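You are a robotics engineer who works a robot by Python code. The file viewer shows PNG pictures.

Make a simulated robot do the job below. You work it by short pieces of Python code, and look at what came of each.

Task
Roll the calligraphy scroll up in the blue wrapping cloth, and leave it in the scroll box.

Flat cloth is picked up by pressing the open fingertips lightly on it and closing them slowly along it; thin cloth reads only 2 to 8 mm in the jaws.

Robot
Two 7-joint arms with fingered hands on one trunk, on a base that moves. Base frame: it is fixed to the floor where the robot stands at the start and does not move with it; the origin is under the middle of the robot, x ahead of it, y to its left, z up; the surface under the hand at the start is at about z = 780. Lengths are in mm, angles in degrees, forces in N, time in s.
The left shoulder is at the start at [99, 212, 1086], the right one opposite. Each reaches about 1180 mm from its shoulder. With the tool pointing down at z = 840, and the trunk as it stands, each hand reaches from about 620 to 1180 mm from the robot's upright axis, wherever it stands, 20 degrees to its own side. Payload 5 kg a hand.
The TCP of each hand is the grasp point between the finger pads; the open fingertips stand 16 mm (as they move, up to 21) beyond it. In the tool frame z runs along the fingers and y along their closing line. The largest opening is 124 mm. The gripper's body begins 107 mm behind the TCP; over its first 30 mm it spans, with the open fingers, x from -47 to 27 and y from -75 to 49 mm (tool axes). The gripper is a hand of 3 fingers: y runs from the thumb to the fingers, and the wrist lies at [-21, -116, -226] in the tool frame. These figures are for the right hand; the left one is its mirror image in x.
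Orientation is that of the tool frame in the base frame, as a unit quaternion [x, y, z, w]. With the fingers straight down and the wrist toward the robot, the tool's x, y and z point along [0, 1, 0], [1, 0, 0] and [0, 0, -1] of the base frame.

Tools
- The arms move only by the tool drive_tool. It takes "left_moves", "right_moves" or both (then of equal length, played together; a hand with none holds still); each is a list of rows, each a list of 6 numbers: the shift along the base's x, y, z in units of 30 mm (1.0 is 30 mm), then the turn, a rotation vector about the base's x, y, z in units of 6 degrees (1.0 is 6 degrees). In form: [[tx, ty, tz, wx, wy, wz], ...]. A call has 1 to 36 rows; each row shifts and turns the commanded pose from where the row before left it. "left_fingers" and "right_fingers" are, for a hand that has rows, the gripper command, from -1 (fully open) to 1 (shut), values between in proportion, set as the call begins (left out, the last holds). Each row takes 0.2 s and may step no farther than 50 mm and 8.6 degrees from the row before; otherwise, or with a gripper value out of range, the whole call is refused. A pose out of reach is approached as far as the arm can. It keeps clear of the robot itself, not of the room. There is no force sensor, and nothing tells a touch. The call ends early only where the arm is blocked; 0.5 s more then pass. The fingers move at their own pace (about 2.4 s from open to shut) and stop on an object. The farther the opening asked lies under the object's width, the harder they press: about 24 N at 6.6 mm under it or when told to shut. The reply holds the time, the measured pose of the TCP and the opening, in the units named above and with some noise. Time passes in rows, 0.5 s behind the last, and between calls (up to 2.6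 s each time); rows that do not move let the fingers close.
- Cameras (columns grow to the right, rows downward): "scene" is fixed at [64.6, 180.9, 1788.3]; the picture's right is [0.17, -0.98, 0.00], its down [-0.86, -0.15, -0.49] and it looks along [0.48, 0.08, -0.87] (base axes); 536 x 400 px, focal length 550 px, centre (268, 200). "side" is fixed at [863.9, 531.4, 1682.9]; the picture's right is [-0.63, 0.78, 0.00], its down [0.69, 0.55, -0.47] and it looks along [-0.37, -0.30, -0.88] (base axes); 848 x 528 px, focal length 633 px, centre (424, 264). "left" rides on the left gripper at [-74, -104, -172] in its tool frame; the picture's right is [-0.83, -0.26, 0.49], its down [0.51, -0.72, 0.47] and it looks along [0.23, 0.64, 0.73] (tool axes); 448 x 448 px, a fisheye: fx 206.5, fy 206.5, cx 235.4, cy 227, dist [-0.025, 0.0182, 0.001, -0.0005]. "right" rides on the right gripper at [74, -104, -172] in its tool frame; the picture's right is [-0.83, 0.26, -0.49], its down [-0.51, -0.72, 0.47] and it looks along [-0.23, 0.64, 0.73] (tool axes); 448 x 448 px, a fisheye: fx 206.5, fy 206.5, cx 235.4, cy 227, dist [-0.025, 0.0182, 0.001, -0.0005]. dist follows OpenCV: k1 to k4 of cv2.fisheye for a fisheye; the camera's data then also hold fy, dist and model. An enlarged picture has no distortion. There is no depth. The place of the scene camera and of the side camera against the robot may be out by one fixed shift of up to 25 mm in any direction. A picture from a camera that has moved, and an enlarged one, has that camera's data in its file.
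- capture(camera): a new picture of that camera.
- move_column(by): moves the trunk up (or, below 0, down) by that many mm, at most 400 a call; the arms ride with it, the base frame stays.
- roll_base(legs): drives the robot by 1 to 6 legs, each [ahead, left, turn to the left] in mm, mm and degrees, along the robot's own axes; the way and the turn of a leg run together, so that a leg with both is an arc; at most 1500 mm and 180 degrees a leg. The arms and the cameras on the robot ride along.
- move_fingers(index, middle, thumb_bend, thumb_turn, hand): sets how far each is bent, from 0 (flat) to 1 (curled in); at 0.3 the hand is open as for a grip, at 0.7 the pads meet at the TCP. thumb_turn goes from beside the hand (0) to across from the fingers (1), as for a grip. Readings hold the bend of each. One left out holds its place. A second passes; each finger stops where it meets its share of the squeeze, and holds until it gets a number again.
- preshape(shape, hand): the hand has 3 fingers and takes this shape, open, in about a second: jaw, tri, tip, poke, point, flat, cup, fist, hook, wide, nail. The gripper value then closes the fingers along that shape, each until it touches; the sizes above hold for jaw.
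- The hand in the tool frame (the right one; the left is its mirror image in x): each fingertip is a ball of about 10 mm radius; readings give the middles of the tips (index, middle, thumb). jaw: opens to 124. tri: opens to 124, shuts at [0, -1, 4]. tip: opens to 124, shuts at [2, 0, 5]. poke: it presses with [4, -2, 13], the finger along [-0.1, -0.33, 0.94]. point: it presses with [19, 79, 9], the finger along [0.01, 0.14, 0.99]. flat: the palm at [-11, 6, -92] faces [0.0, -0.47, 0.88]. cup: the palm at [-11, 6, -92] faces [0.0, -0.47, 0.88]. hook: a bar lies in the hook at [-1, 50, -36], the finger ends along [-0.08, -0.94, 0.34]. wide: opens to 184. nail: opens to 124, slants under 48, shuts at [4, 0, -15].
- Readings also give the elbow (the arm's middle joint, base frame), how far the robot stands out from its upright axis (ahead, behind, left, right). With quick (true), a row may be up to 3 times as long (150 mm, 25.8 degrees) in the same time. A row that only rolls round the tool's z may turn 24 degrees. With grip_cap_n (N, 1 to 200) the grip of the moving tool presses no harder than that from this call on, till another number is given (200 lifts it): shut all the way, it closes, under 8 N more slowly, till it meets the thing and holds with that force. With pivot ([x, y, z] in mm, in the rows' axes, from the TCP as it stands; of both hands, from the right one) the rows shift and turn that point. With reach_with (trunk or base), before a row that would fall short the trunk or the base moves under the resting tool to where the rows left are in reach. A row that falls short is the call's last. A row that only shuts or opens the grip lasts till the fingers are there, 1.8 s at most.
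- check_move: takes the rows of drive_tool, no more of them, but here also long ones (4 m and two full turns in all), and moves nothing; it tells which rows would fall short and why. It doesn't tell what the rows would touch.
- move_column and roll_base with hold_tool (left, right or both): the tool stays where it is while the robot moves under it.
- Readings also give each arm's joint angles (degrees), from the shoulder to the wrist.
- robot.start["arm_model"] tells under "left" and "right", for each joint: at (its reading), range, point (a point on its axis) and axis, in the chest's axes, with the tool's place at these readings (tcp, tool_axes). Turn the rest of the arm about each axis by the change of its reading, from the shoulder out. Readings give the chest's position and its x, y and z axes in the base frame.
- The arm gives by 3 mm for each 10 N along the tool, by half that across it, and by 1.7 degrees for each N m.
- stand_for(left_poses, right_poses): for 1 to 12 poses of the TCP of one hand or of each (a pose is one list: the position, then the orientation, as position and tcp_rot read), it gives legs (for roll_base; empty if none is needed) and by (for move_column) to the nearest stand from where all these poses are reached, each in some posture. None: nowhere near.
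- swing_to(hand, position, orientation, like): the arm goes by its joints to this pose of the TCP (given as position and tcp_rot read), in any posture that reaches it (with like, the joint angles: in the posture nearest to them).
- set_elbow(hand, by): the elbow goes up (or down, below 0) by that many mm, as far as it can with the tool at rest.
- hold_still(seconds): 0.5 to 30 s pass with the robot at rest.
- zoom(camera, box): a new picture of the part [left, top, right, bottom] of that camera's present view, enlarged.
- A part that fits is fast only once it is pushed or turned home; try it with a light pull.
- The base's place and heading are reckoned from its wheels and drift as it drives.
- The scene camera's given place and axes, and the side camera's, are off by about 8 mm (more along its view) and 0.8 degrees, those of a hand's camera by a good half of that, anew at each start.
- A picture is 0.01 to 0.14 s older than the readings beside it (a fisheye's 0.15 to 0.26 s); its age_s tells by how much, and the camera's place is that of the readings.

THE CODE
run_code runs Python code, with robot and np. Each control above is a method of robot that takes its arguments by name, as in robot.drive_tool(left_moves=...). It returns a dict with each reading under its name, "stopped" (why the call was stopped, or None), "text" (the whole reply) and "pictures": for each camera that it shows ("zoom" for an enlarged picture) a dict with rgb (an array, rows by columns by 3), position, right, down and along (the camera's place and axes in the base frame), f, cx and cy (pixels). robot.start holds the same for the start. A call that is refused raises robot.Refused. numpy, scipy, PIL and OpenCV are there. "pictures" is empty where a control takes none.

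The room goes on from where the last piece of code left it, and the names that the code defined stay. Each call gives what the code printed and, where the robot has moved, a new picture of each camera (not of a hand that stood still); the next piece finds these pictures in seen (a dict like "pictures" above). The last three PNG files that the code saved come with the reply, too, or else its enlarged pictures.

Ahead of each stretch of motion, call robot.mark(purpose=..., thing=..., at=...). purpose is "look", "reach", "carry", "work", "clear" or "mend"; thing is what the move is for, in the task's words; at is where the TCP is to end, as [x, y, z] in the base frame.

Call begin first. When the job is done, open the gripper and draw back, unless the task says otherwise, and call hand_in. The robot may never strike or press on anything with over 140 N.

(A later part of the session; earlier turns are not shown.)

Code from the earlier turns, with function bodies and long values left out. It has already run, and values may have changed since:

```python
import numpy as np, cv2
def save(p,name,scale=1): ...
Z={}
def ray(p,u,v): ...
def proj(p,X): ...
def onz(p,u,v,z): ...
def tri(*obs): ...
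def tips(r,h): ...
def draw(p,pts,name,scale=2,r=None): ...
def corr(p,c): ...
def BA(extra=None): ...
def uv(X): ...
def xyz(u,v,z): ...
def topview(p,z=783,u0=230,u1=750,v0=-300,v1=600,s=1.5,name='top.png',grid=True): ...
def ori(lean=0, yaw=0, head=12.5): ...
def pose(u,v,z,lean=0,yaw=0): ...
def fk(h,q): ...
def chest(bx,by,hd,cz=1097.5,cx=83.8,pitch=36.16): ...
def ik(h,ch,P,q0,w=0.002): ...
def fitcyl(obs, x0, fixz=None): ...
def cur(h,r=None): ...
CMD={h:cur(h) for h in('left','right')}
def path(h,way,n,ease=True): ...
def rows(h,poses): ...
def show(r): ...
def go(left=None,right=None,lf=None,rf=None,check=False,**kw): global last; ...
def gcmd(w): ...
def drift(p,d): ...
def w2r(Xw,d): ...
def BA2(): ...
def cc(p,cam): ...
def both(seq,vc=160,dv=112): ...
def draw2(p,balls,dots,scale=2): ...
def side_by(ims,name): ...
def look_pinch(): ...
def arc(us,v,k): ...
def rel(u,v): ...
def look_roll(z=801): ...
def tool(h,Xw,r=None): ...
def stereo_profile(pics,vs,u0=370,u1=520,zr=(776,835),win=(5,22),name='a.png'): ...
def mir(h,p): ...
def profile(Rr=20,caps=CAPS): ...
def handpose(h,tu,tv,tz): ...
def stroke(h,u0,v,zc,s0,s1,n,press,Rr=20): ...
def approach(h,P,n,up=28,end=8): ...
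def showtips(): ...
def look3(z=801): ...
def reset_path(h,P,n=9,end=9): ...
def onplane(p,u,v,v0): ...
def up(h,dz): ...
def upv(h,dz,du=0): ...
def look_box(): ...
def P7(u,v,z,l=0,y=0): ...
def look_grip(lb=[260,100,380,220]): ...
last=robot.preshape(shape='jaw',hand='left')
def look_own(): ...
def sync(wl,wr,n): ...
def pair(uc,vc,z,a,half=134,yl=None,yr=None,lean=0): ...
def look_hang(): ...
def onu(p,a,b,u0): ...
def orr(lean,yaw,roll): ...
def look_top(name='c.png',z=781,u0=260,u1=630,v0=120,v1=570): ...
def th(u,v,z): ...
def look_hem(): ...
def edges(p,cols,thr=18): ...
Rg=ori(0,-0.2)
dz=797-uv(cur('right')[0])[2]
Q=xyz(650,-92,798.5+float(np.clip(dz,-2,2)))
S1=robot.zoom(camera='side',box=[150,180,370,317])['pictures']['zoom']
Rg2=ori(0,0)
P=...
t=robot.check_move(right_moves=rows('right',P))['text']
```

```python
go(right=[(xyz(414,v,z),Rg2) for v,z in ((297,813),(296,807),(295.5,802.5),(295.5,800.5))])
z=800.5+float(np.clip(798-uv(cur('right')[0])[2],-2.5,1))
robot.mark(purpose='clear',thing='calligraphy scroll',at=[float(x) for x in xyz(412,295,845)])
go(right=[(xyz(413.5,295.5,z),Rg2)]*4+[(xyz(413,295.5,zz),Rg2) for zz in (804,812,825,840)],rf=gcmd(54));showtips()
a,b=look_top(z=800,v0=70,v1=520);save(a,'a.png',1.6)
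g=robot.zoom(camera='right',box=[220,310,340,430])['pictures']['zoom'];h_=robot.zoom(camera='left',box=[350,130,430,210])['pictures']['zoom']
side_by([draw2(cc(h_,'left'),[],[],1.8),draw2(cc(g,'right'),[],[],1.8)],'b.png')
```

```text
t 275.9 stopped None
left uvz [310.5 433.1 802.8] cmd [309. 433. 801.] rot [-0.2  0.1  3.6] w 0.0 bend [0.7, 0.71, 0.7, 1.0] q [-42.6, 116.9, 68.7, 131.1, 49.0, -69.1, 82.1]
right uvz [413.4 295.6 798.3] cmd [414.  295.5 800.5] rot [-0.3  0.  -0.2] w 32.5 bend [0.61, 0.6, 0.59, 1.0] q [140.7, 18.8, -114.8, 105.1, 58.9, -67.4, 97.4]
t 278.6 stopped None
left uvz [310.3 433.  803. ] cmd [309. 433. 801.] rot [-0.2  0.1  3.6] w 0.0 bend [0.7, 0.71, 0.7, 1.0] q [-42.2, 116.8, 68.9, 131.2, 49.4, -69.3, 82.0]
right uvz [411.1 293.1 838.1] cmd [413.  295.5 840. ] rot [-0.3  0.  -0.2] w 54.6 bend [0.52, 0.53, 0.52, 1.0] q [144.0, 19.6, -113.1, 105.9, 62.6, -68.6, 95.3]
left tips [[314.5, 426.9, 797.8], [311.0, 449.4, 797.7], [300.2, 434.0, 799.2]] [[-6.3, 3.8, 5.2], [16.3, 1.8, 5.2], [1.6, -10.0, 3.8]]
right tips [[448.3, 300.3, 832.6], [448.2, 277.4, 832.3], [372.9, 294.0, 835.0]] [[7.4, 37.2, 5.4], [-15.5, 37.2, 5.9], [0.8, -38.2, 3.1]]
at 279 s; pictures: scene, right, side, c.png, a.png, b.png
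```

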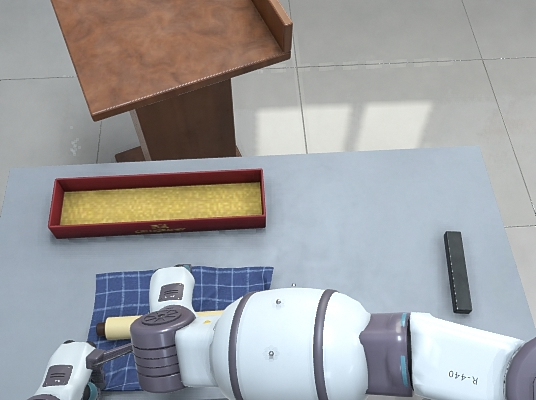

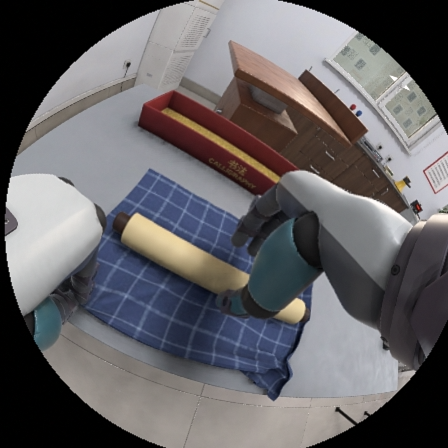

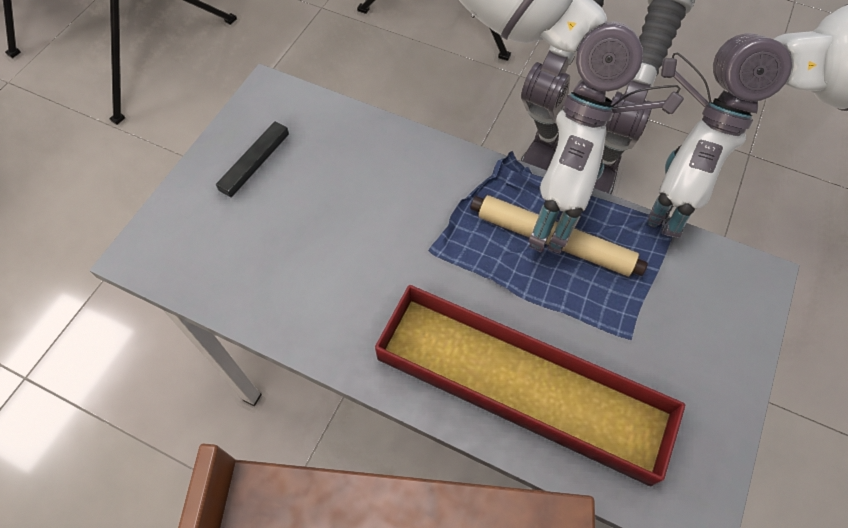

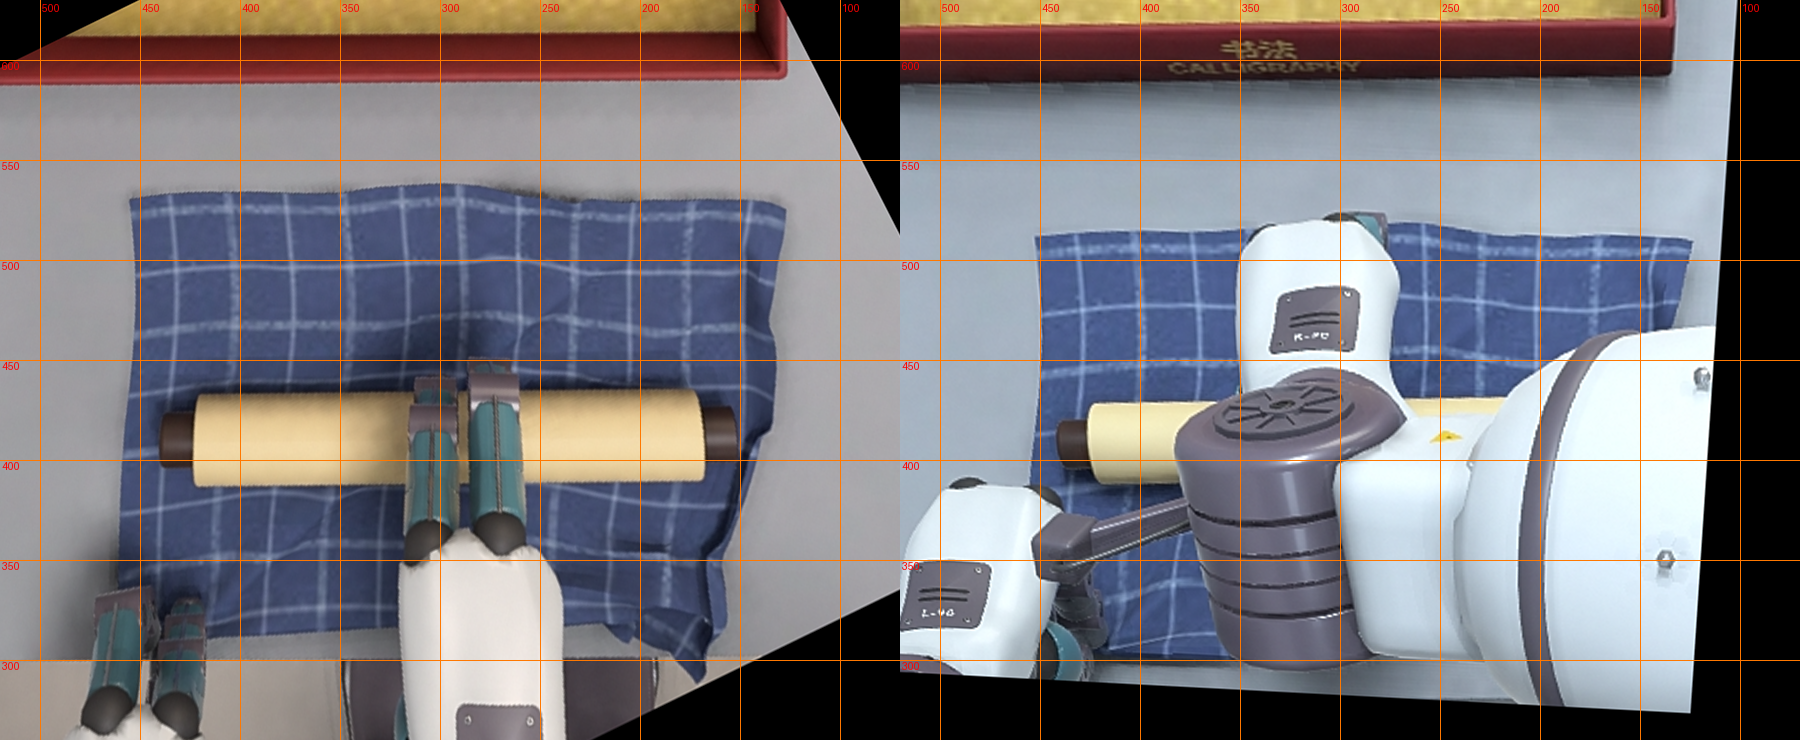

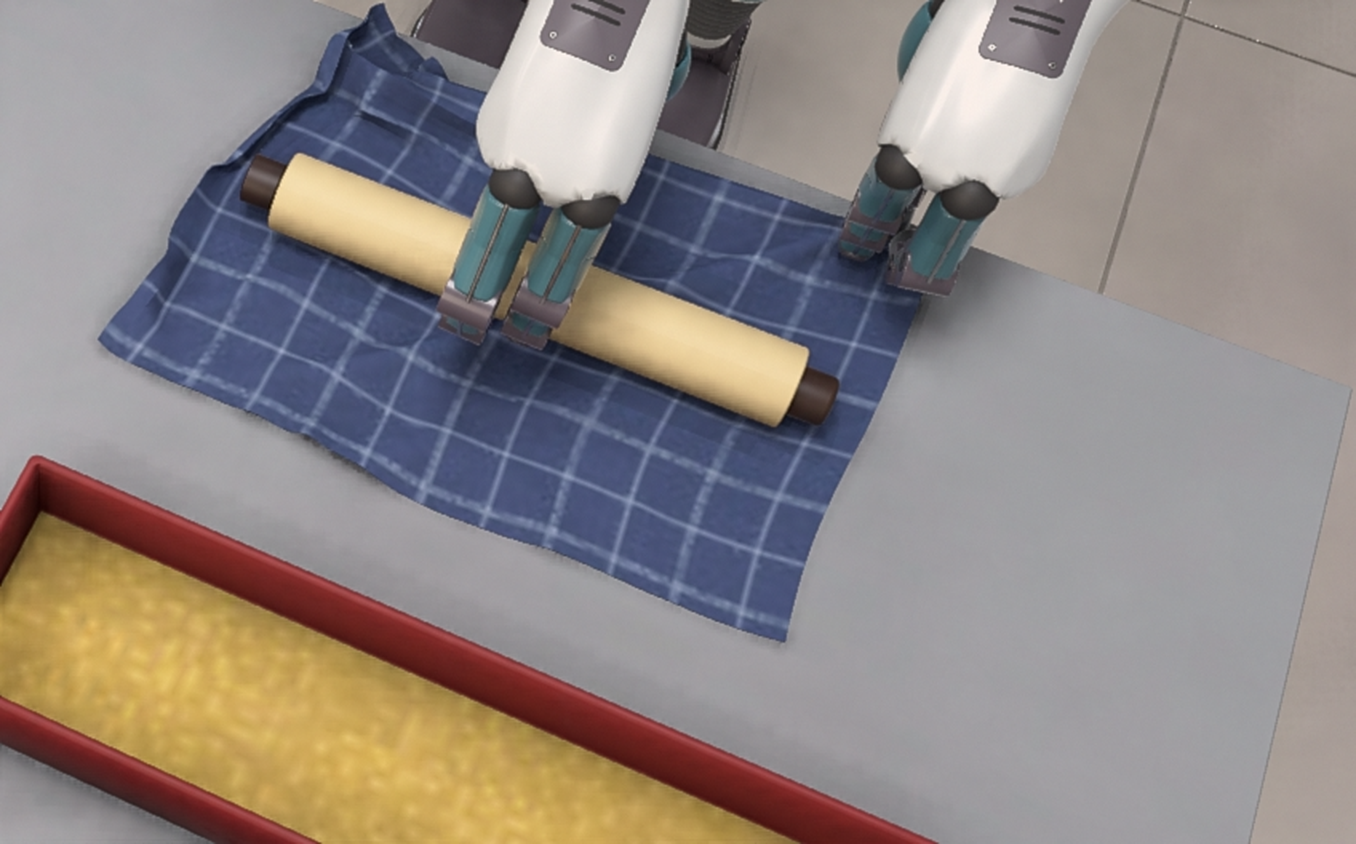

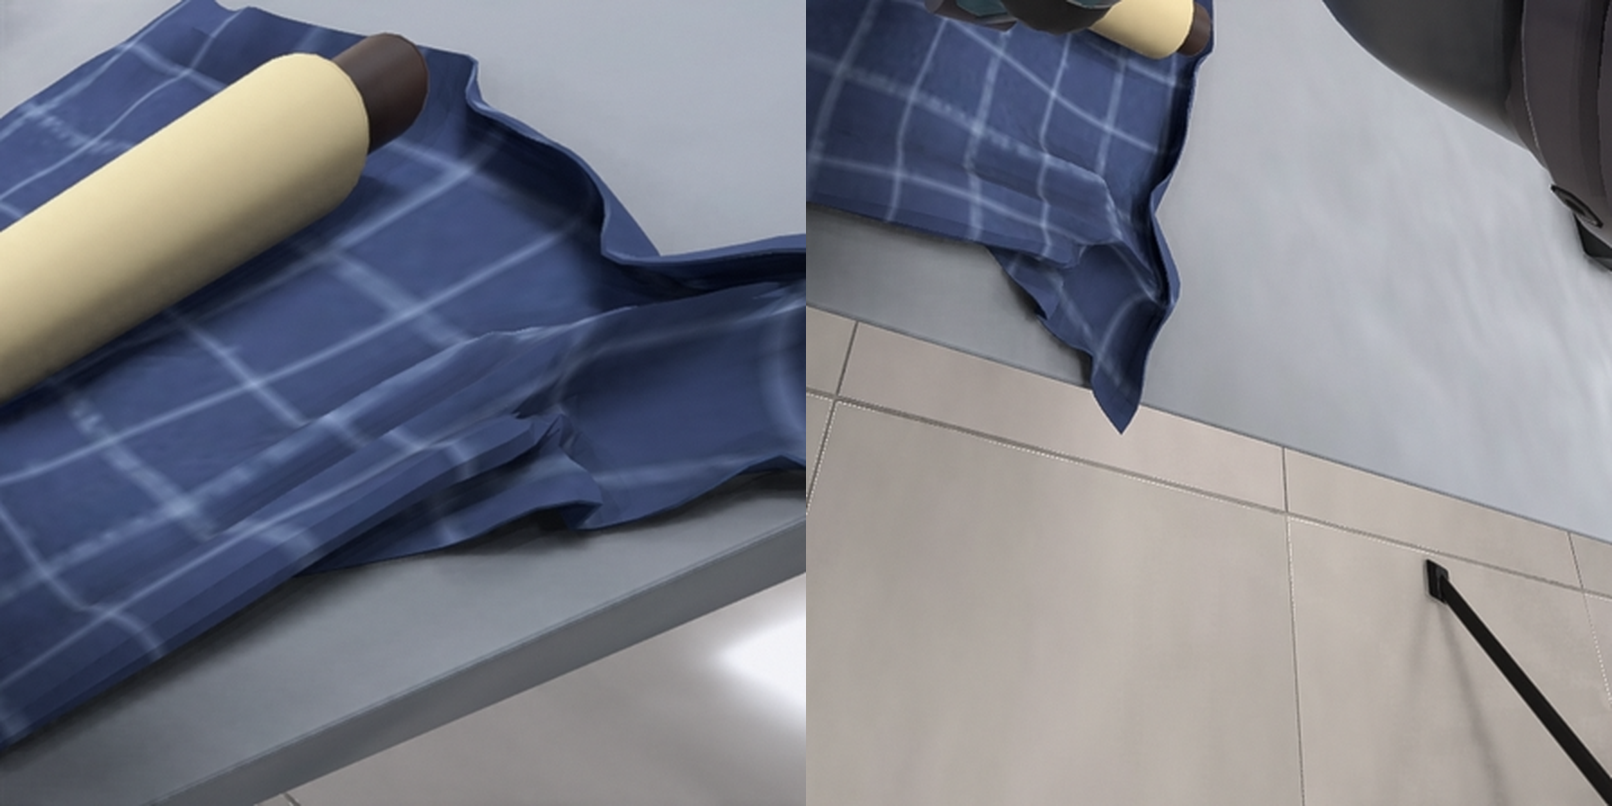

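```python
CMD['right']=cur('right')
Rp=ori(1,5)
P=path('right',[(xyz(385,255,852),ori(0,2)),(xyz(330,202,838),Rp),(xyz(320,195,818),Rp),(xyz(320,195,808),Rp)],10)
t=robot.check_move(right_moves=rows('right',P))['text'];print(t)
if t.startswith('every row'):
    robot.mark(purpose='reach',thing='blue wrapping cloth',at=[float(x) for x in xyz(320,195,795)])
    go(right=P,rf=gcmd(22));showtips()
    TT=tips(last,'right');G=[np.r_[t[:2],781] for t in TT]
    g=robot.zoom(camera='right',box=[170,200,300,330])['pictures']['zoom'];h_=robot.zoom(camera='left',box=[350,125,435,210])['pictures']['zoom']
    side_by([draw2(cc(h_,'left'),TT,G,1.8),draw2(cc(g,'right'),TT,G,1.8)],'b.png')
```

```text
every row is in reach
right fingertips at the last pose, as now bent (base frame): [[304.0, 280.0, 803.0], [311.0, 258.0, 803.0], [235.0, 250.0, 804.0]]
t 281.1 stopped None
left uvz [310.5 433.4 802.9] cmd [309. 433. 801.] rot [-0.2  0.1  3.8] w 0.0 bend [0.7, 0.71, 0.7, 1.0] q [-42.3, 116.8, 68.8, 131.2, 49.3, -69.3, 82.0]
right uvz [321.7 196.9 807.5] cmd [320. 195. 808.] rot [ 0.1 -0.9  5.1] w 22.0 bend [0.63, 0.63, 0.63, 1.0] q [144.8, 34.0, -117.8, 125.5, 51.9, -67.3, 98.6]
left tips [[314.7, 427.3, 797.7], [311.2, 449.7, 797.6], [300.4, 434.3, 799.1]] [[-6.3, 3.8, 5.2], [16.3, 1.8, 5.2], [1.6, -10.0, 3.8]]
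right tips [[341.5, 206.9, 801.9], [343.7, 183.7, 802.6], [300.8, 195.1, 802.3]] [[8.2, 20.5, 5.9], [-15.1, 20.6, 5.2], [0.0, -21.1, 4.9]]
at 281 s; pictures: scene, right, side, b.png
```

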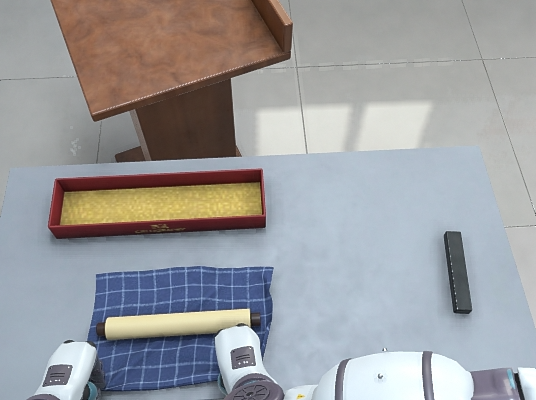

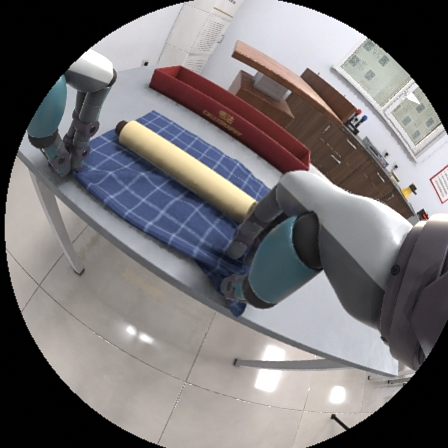

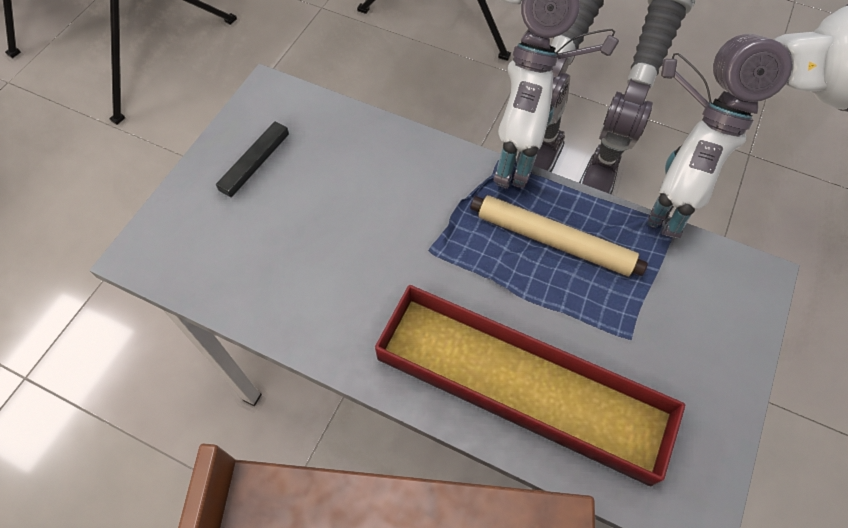

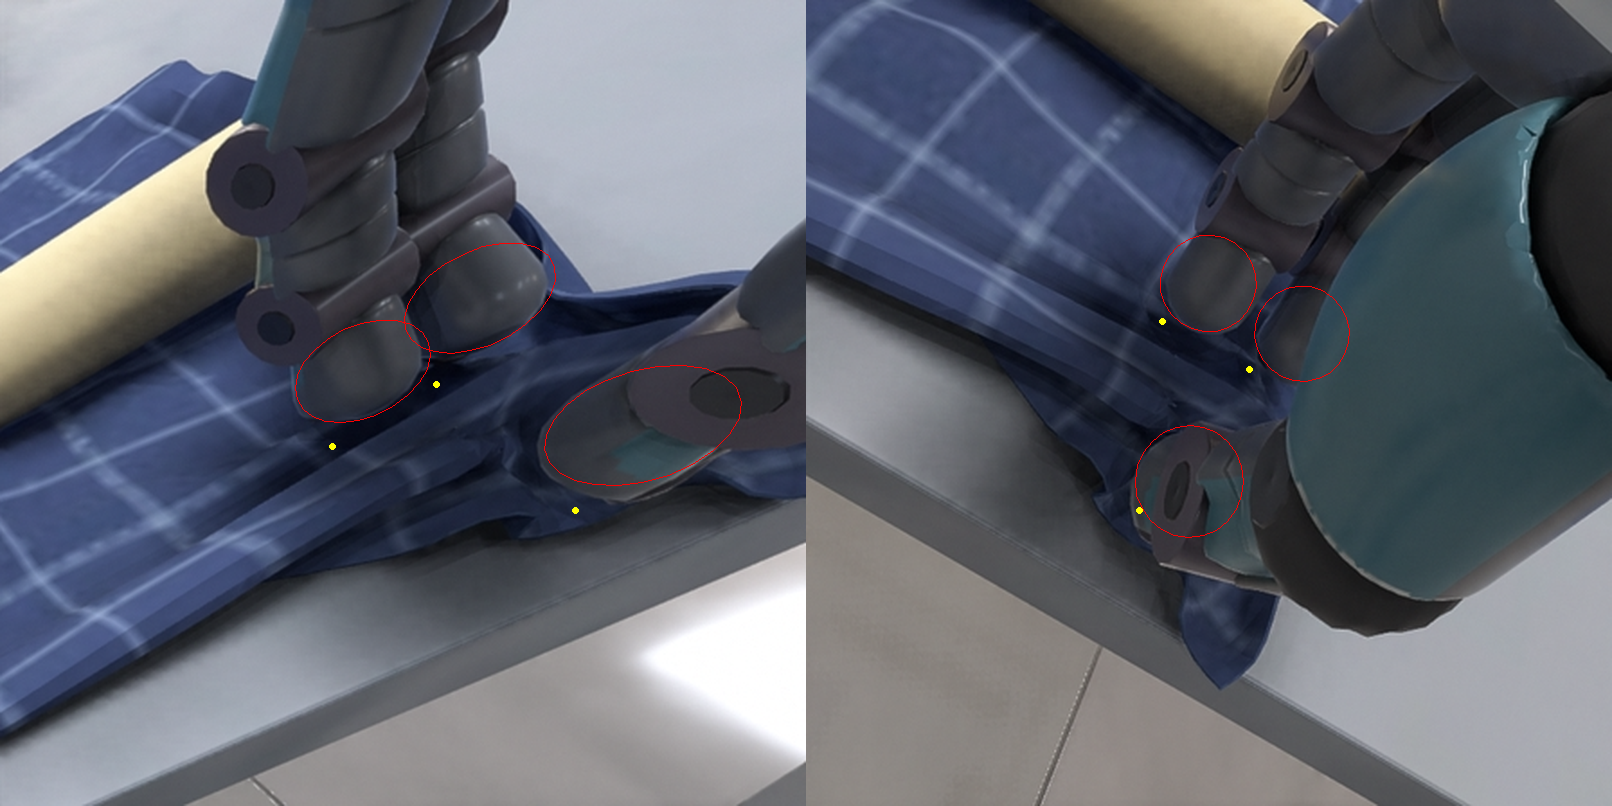

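```python
Q=xyz(318.5,194,795)
go(right=[(xyz(319,194.5,802),Rp),(xyz(318.5,194,797),Rp),(Q,Rp)])
RL=CMD['left'][1]
robot.mark(purpose='work',thing='blue wrapping cloth',at=[float(x) for x in Q])
go(left=[(xyz(u,433,801),RL) for u in (304,299,297,297)],right=[(Q,Rp)]*4,rf=1,grip_cap_n=200);showtips()
a,b=look_top(z=800,v0=70,v1=520);save(a,'a.png',1.6)
g=robot.zoom(camera='right',box=[170,200,300,330])['pictures']['zoom'];h_=robot.zoom(camera='left',box=[350,125,435,210])['pictures']['zoom']
side_by([draw2(cc(h_,'left'),[],[],1.8),draw2(cc(g,'right'),[],[],1.8)],'b.png')
```

```text
t 282.1 stopped None
left uvz [310.4 432.9 804.1] cmd [309. 433. 801.] rot [-0.2  0.1  3.6] w 0.0 bend [0.7, 0.71, 0.7, 1.0] q [-42.4, 116.8, 68.8, 131.2, 49.3, -69.3, 82.0]
right uvz [320.  195.4 796.3] cmd [318.5 194.  795. ] rot [ 0.3 -0.6  5.2] w 23.2 bend [0.63, 0.63, 0.63, 1.0] q [143.6, 34.0, -118.0, 125.5, 50.7, -67.3, 99.0]
t 283.4 stopped None
left uvz [297.4 432.9 803. ] cmd [297. 433. 801.] rot [-0.2  0.1  3.6] w 0.0 bend [0.7, 0.71, 0.7, 1.0] q [-42.2, 116.1, 68.5, 132.9, 48.7, -69.9, 82.8]
right uvz [317.1 194.2 797.2] cmd [318.5 194.  795. ] rot [ 0.3 -0.6  5.2] w 0.1 bend [0.7, 0.71, 0.7, 1.0] q [143.6, 34.0, -118.0, 125.5, 50.8, -67.3, 99.0]
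left tips [[301.6, 426.8, 797.8], [298.2, 449.2, 797.7], [287.4, 433.8, 799.2]] [[-6.3, 3.8, 5.2], [16.3, 1.8, 5.2], [1.6, -10.0, 3.8]]
right tips [[324.9, 202.7, 791.7], [323.8, 180.3, 792.6], [305.8, 193.5, 793.3]] [[7.8, 8.4, 5.6], [-14.4, 5.3, 4.6], [0.3, -11.4, 3.8]]
at 284 s; pictures: scene, right, left, side, c.png, a.png, b.png
```

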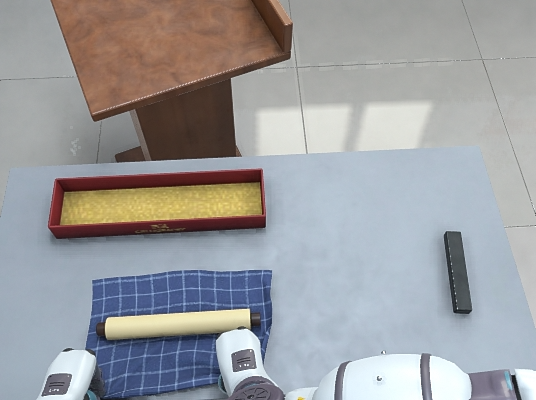

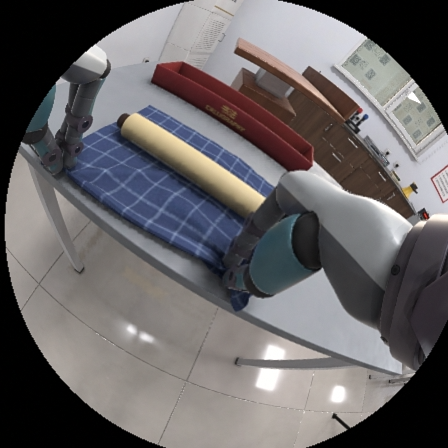

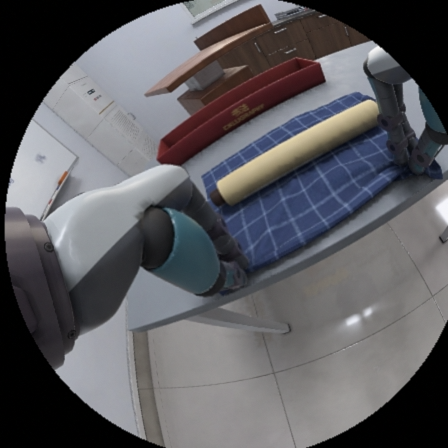

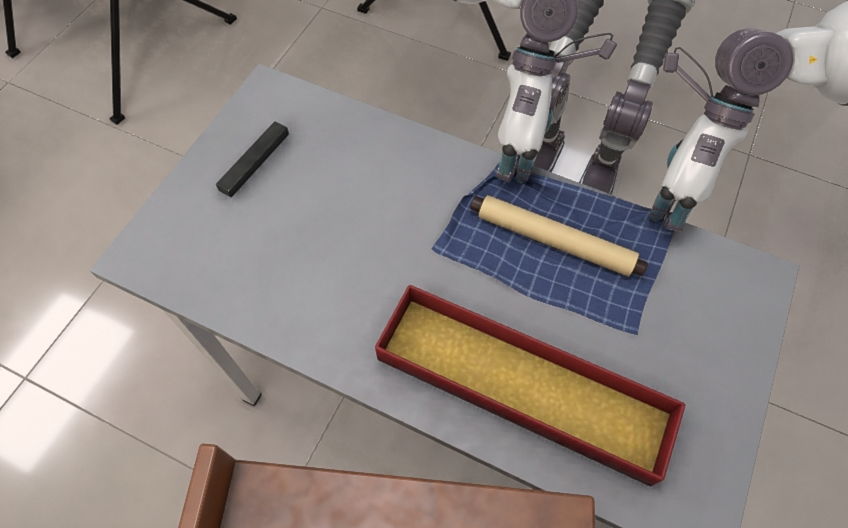

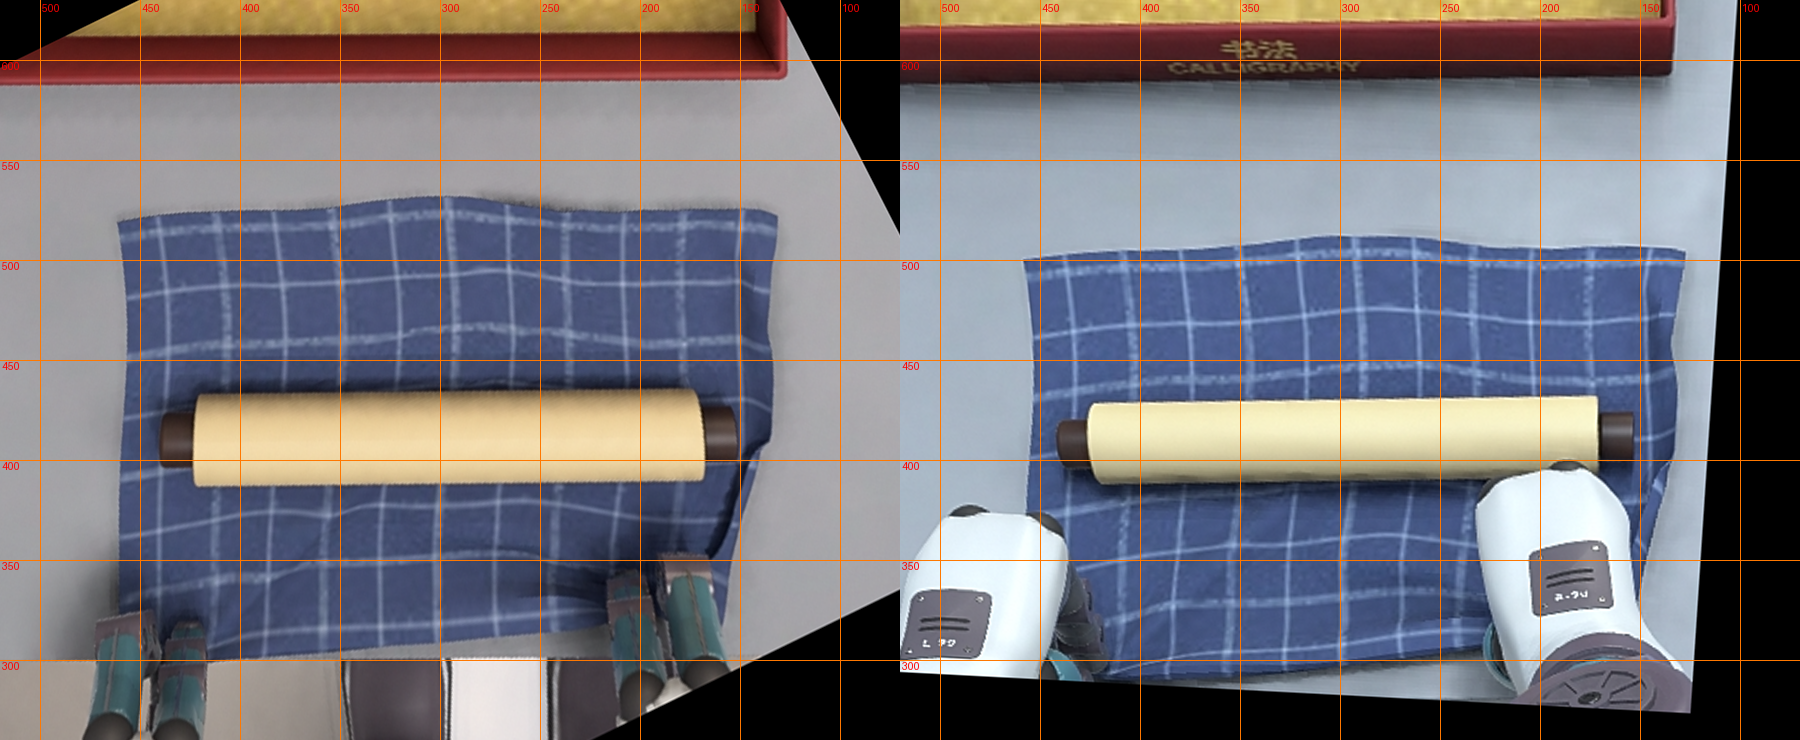

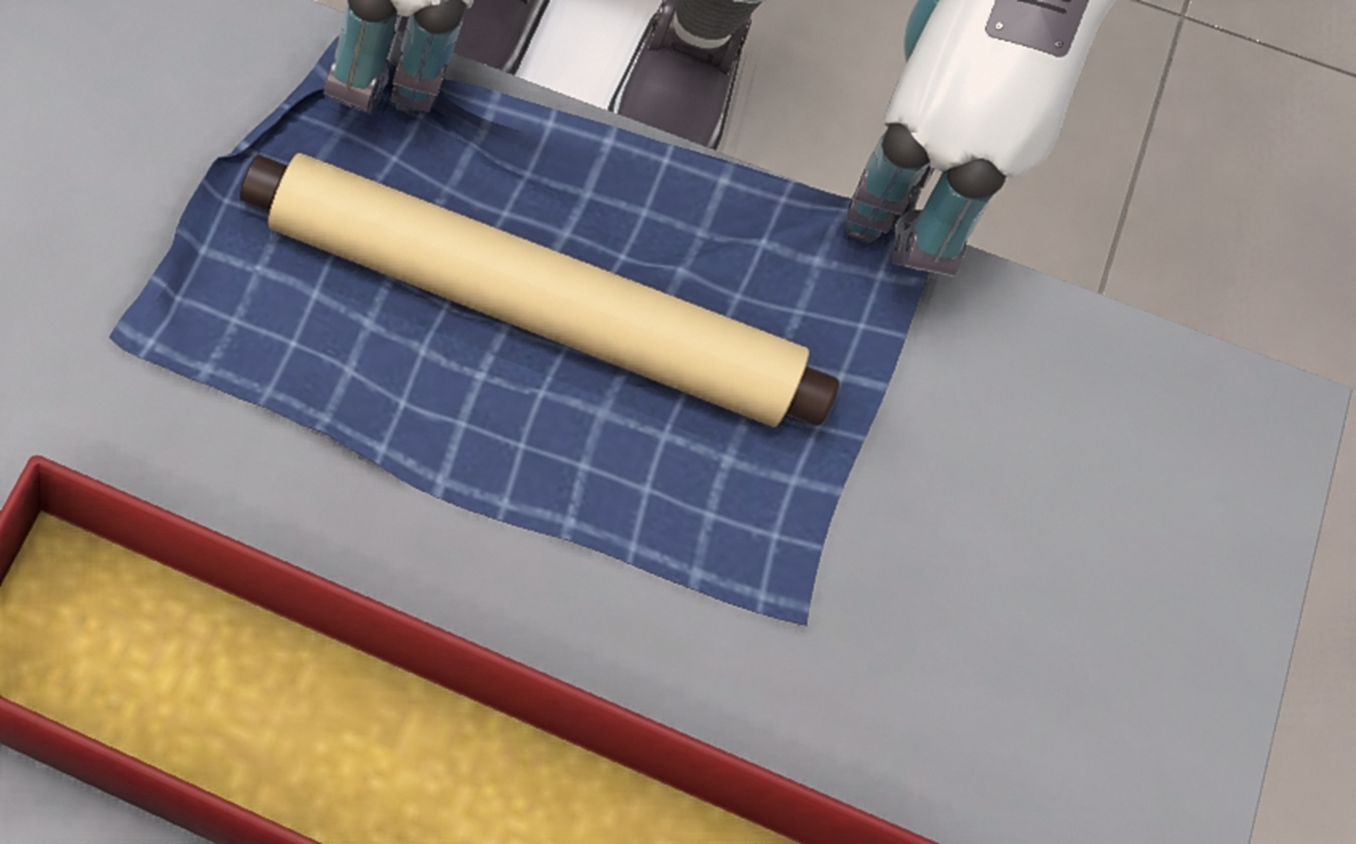

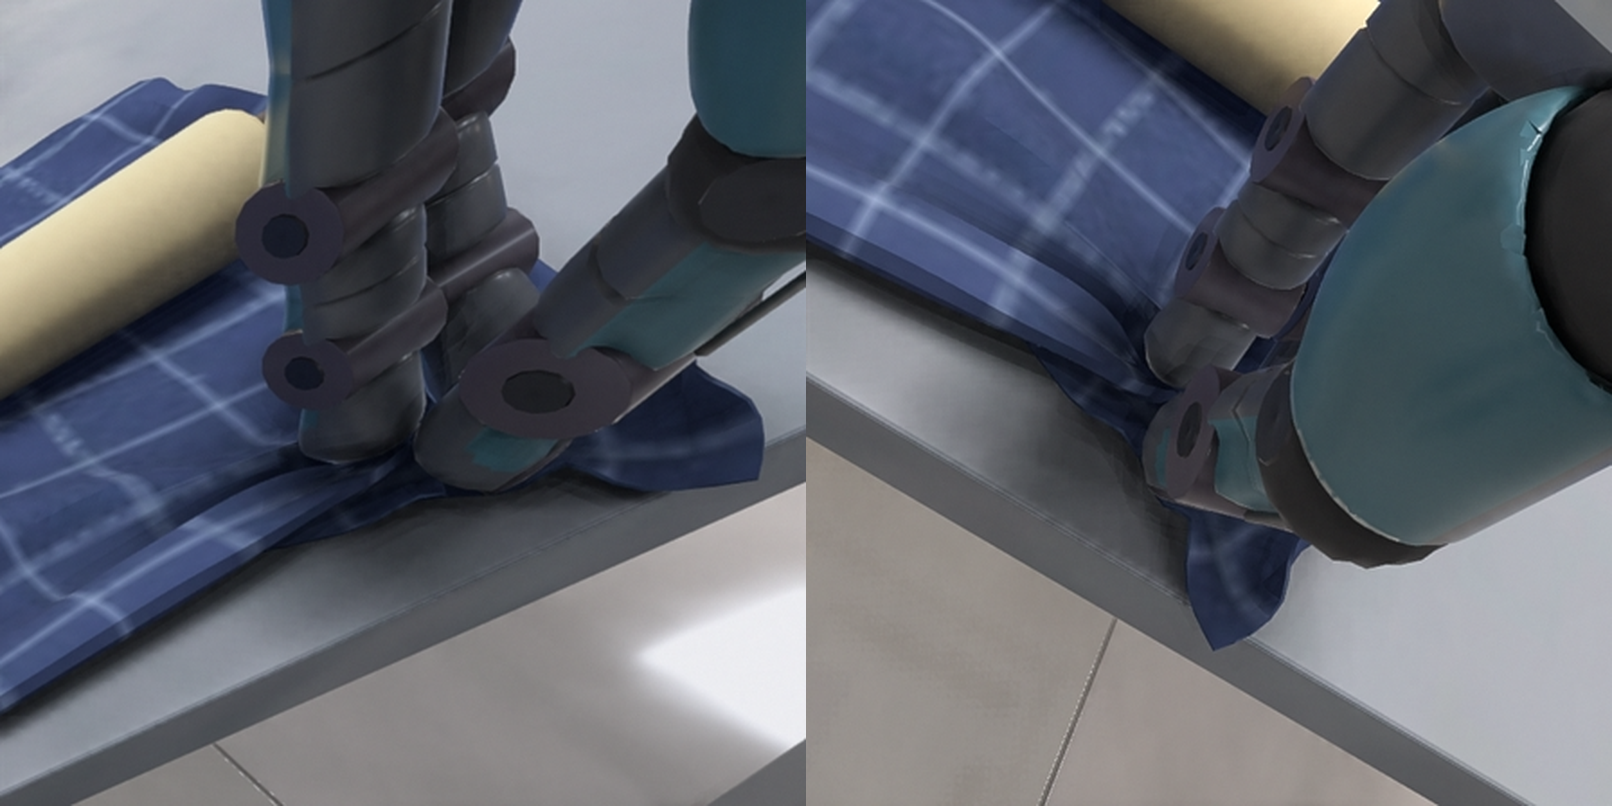

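```python
us=410.5
wl=[(xyz(us-98,432,835),ori(0,3)),(xyz(us-68,430,868),ori(-2,3)),(xyz(us-20,428,886),ori(-6,2)),(xyz(us+26,426,868),ori(-10,1)),(xyz(us+45,425,840),ori(-14,0)),(xyz(us+47,425,826),ori(-14,0))]
wr=[(xyz(us-83,194,828),ori(0,5)),(xyz(us-58,192,856),ori(-2,4)),(xyz(us-18,190,872),ori(-6,3)),(xyz(us+15,189,859),ori(-10,1)),(xyz(us+31,188,840),ori(-14,0)),(xyz(us+35,188,831),ori(-14,0))]
L,R_=sync(wl,wr,16)
print([round(float(np.linalg.norm(a[0]-b[0])),1) for a,b in zip(L,R_)])
a={'left_moves':rows('left',L),'right_moves':rows('right',R_)}
t=robot.check_move(**a)['text'];print(t)
def look_roll(z=801):
    a,b=look_top(z=z,v0=70,v1=520)
    c=robot.zoom(camera='right',box=[30,150,300,420])['pictures']['zoom'];d=robot.zoom(camera='left',box=[170,150,440,420])['pictures']['zoom']
    side_by([draw2(d,[],[],1.7),draw2(c,[],[],1.7)],'b.png')
    e=robot.zoom(camera='side',box=[420,170,690,360])['pictures']['zoom'];save(e,'a.png',1.6)
    return a,b,c,d,e
if t.startswith('every row'):
    robot.mark(purpose='work',thing='blue wrapping cloth',at=[float(x) for x in R_[-1][0]])
    go(L,R_);showtips()
    Z['f1']=look_roll()
```

```text
[239.7, 239.2, 238.8, 238.4, 238.4, 238.5, 238.5, 238.5, 238.5, 238.1, 237.7, 237.4, 237.4, 237.4, 237.4, 237.4]
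every row is in reach
left fingertips at the last pose, as now bent (base frame): [[359.0, 508.0, 822.0], [353.0, 530.0, 822.0], [345.0, 514.0, 826.0]]
right fingertips at the last pose, as now bent (base frame): [[397.0, 291.0, 824.0], [400.0, 267.0, 825.0], [382.0, 279.0, 829.0]]
t 287.4 stopped None
left uvz [458.4 426.5 828.7] cmd [457.5 425.  826. ] rot [-0.1 13.7 -0.1] w 0.0 bend [0.7, 0.71, 0.7, 1.0] q [-41.4, 131.8, 71.8, 99.5, 77.6, -65.5, 55.2]
right uvz [448.6 188.9 830. ] cmd [445.5 188.  831. ] rot [ 0.3 13.8  0.3] w 0.1 bend [0.69, 0.72, 0.7, 1.0] q [143.3, 28.2, -114.4, 97.5, 80.4, -63.5, 72.3]
left tips [[461.6, 419.5, 823.9], [458.9, 442.8, 823.2], [447.8, 428.1, 827.4]] [[-7.0, 4.3, 3.9], [16.3, 1.8, 5.2], [1.6, -10.0, 3.8]]
right tips [[452.6, 201.0, 822.7], [447.9, 173.5, 826.0], [439.0, 191.1, 827.3]] [[12.1, 5.7, 6.2], [-15.4, 0.2, 4.0], [2.3, -8.7, 4.9]]
at 290 s; pictures: scene, right, left, side, c.png, b.png, a.png
```

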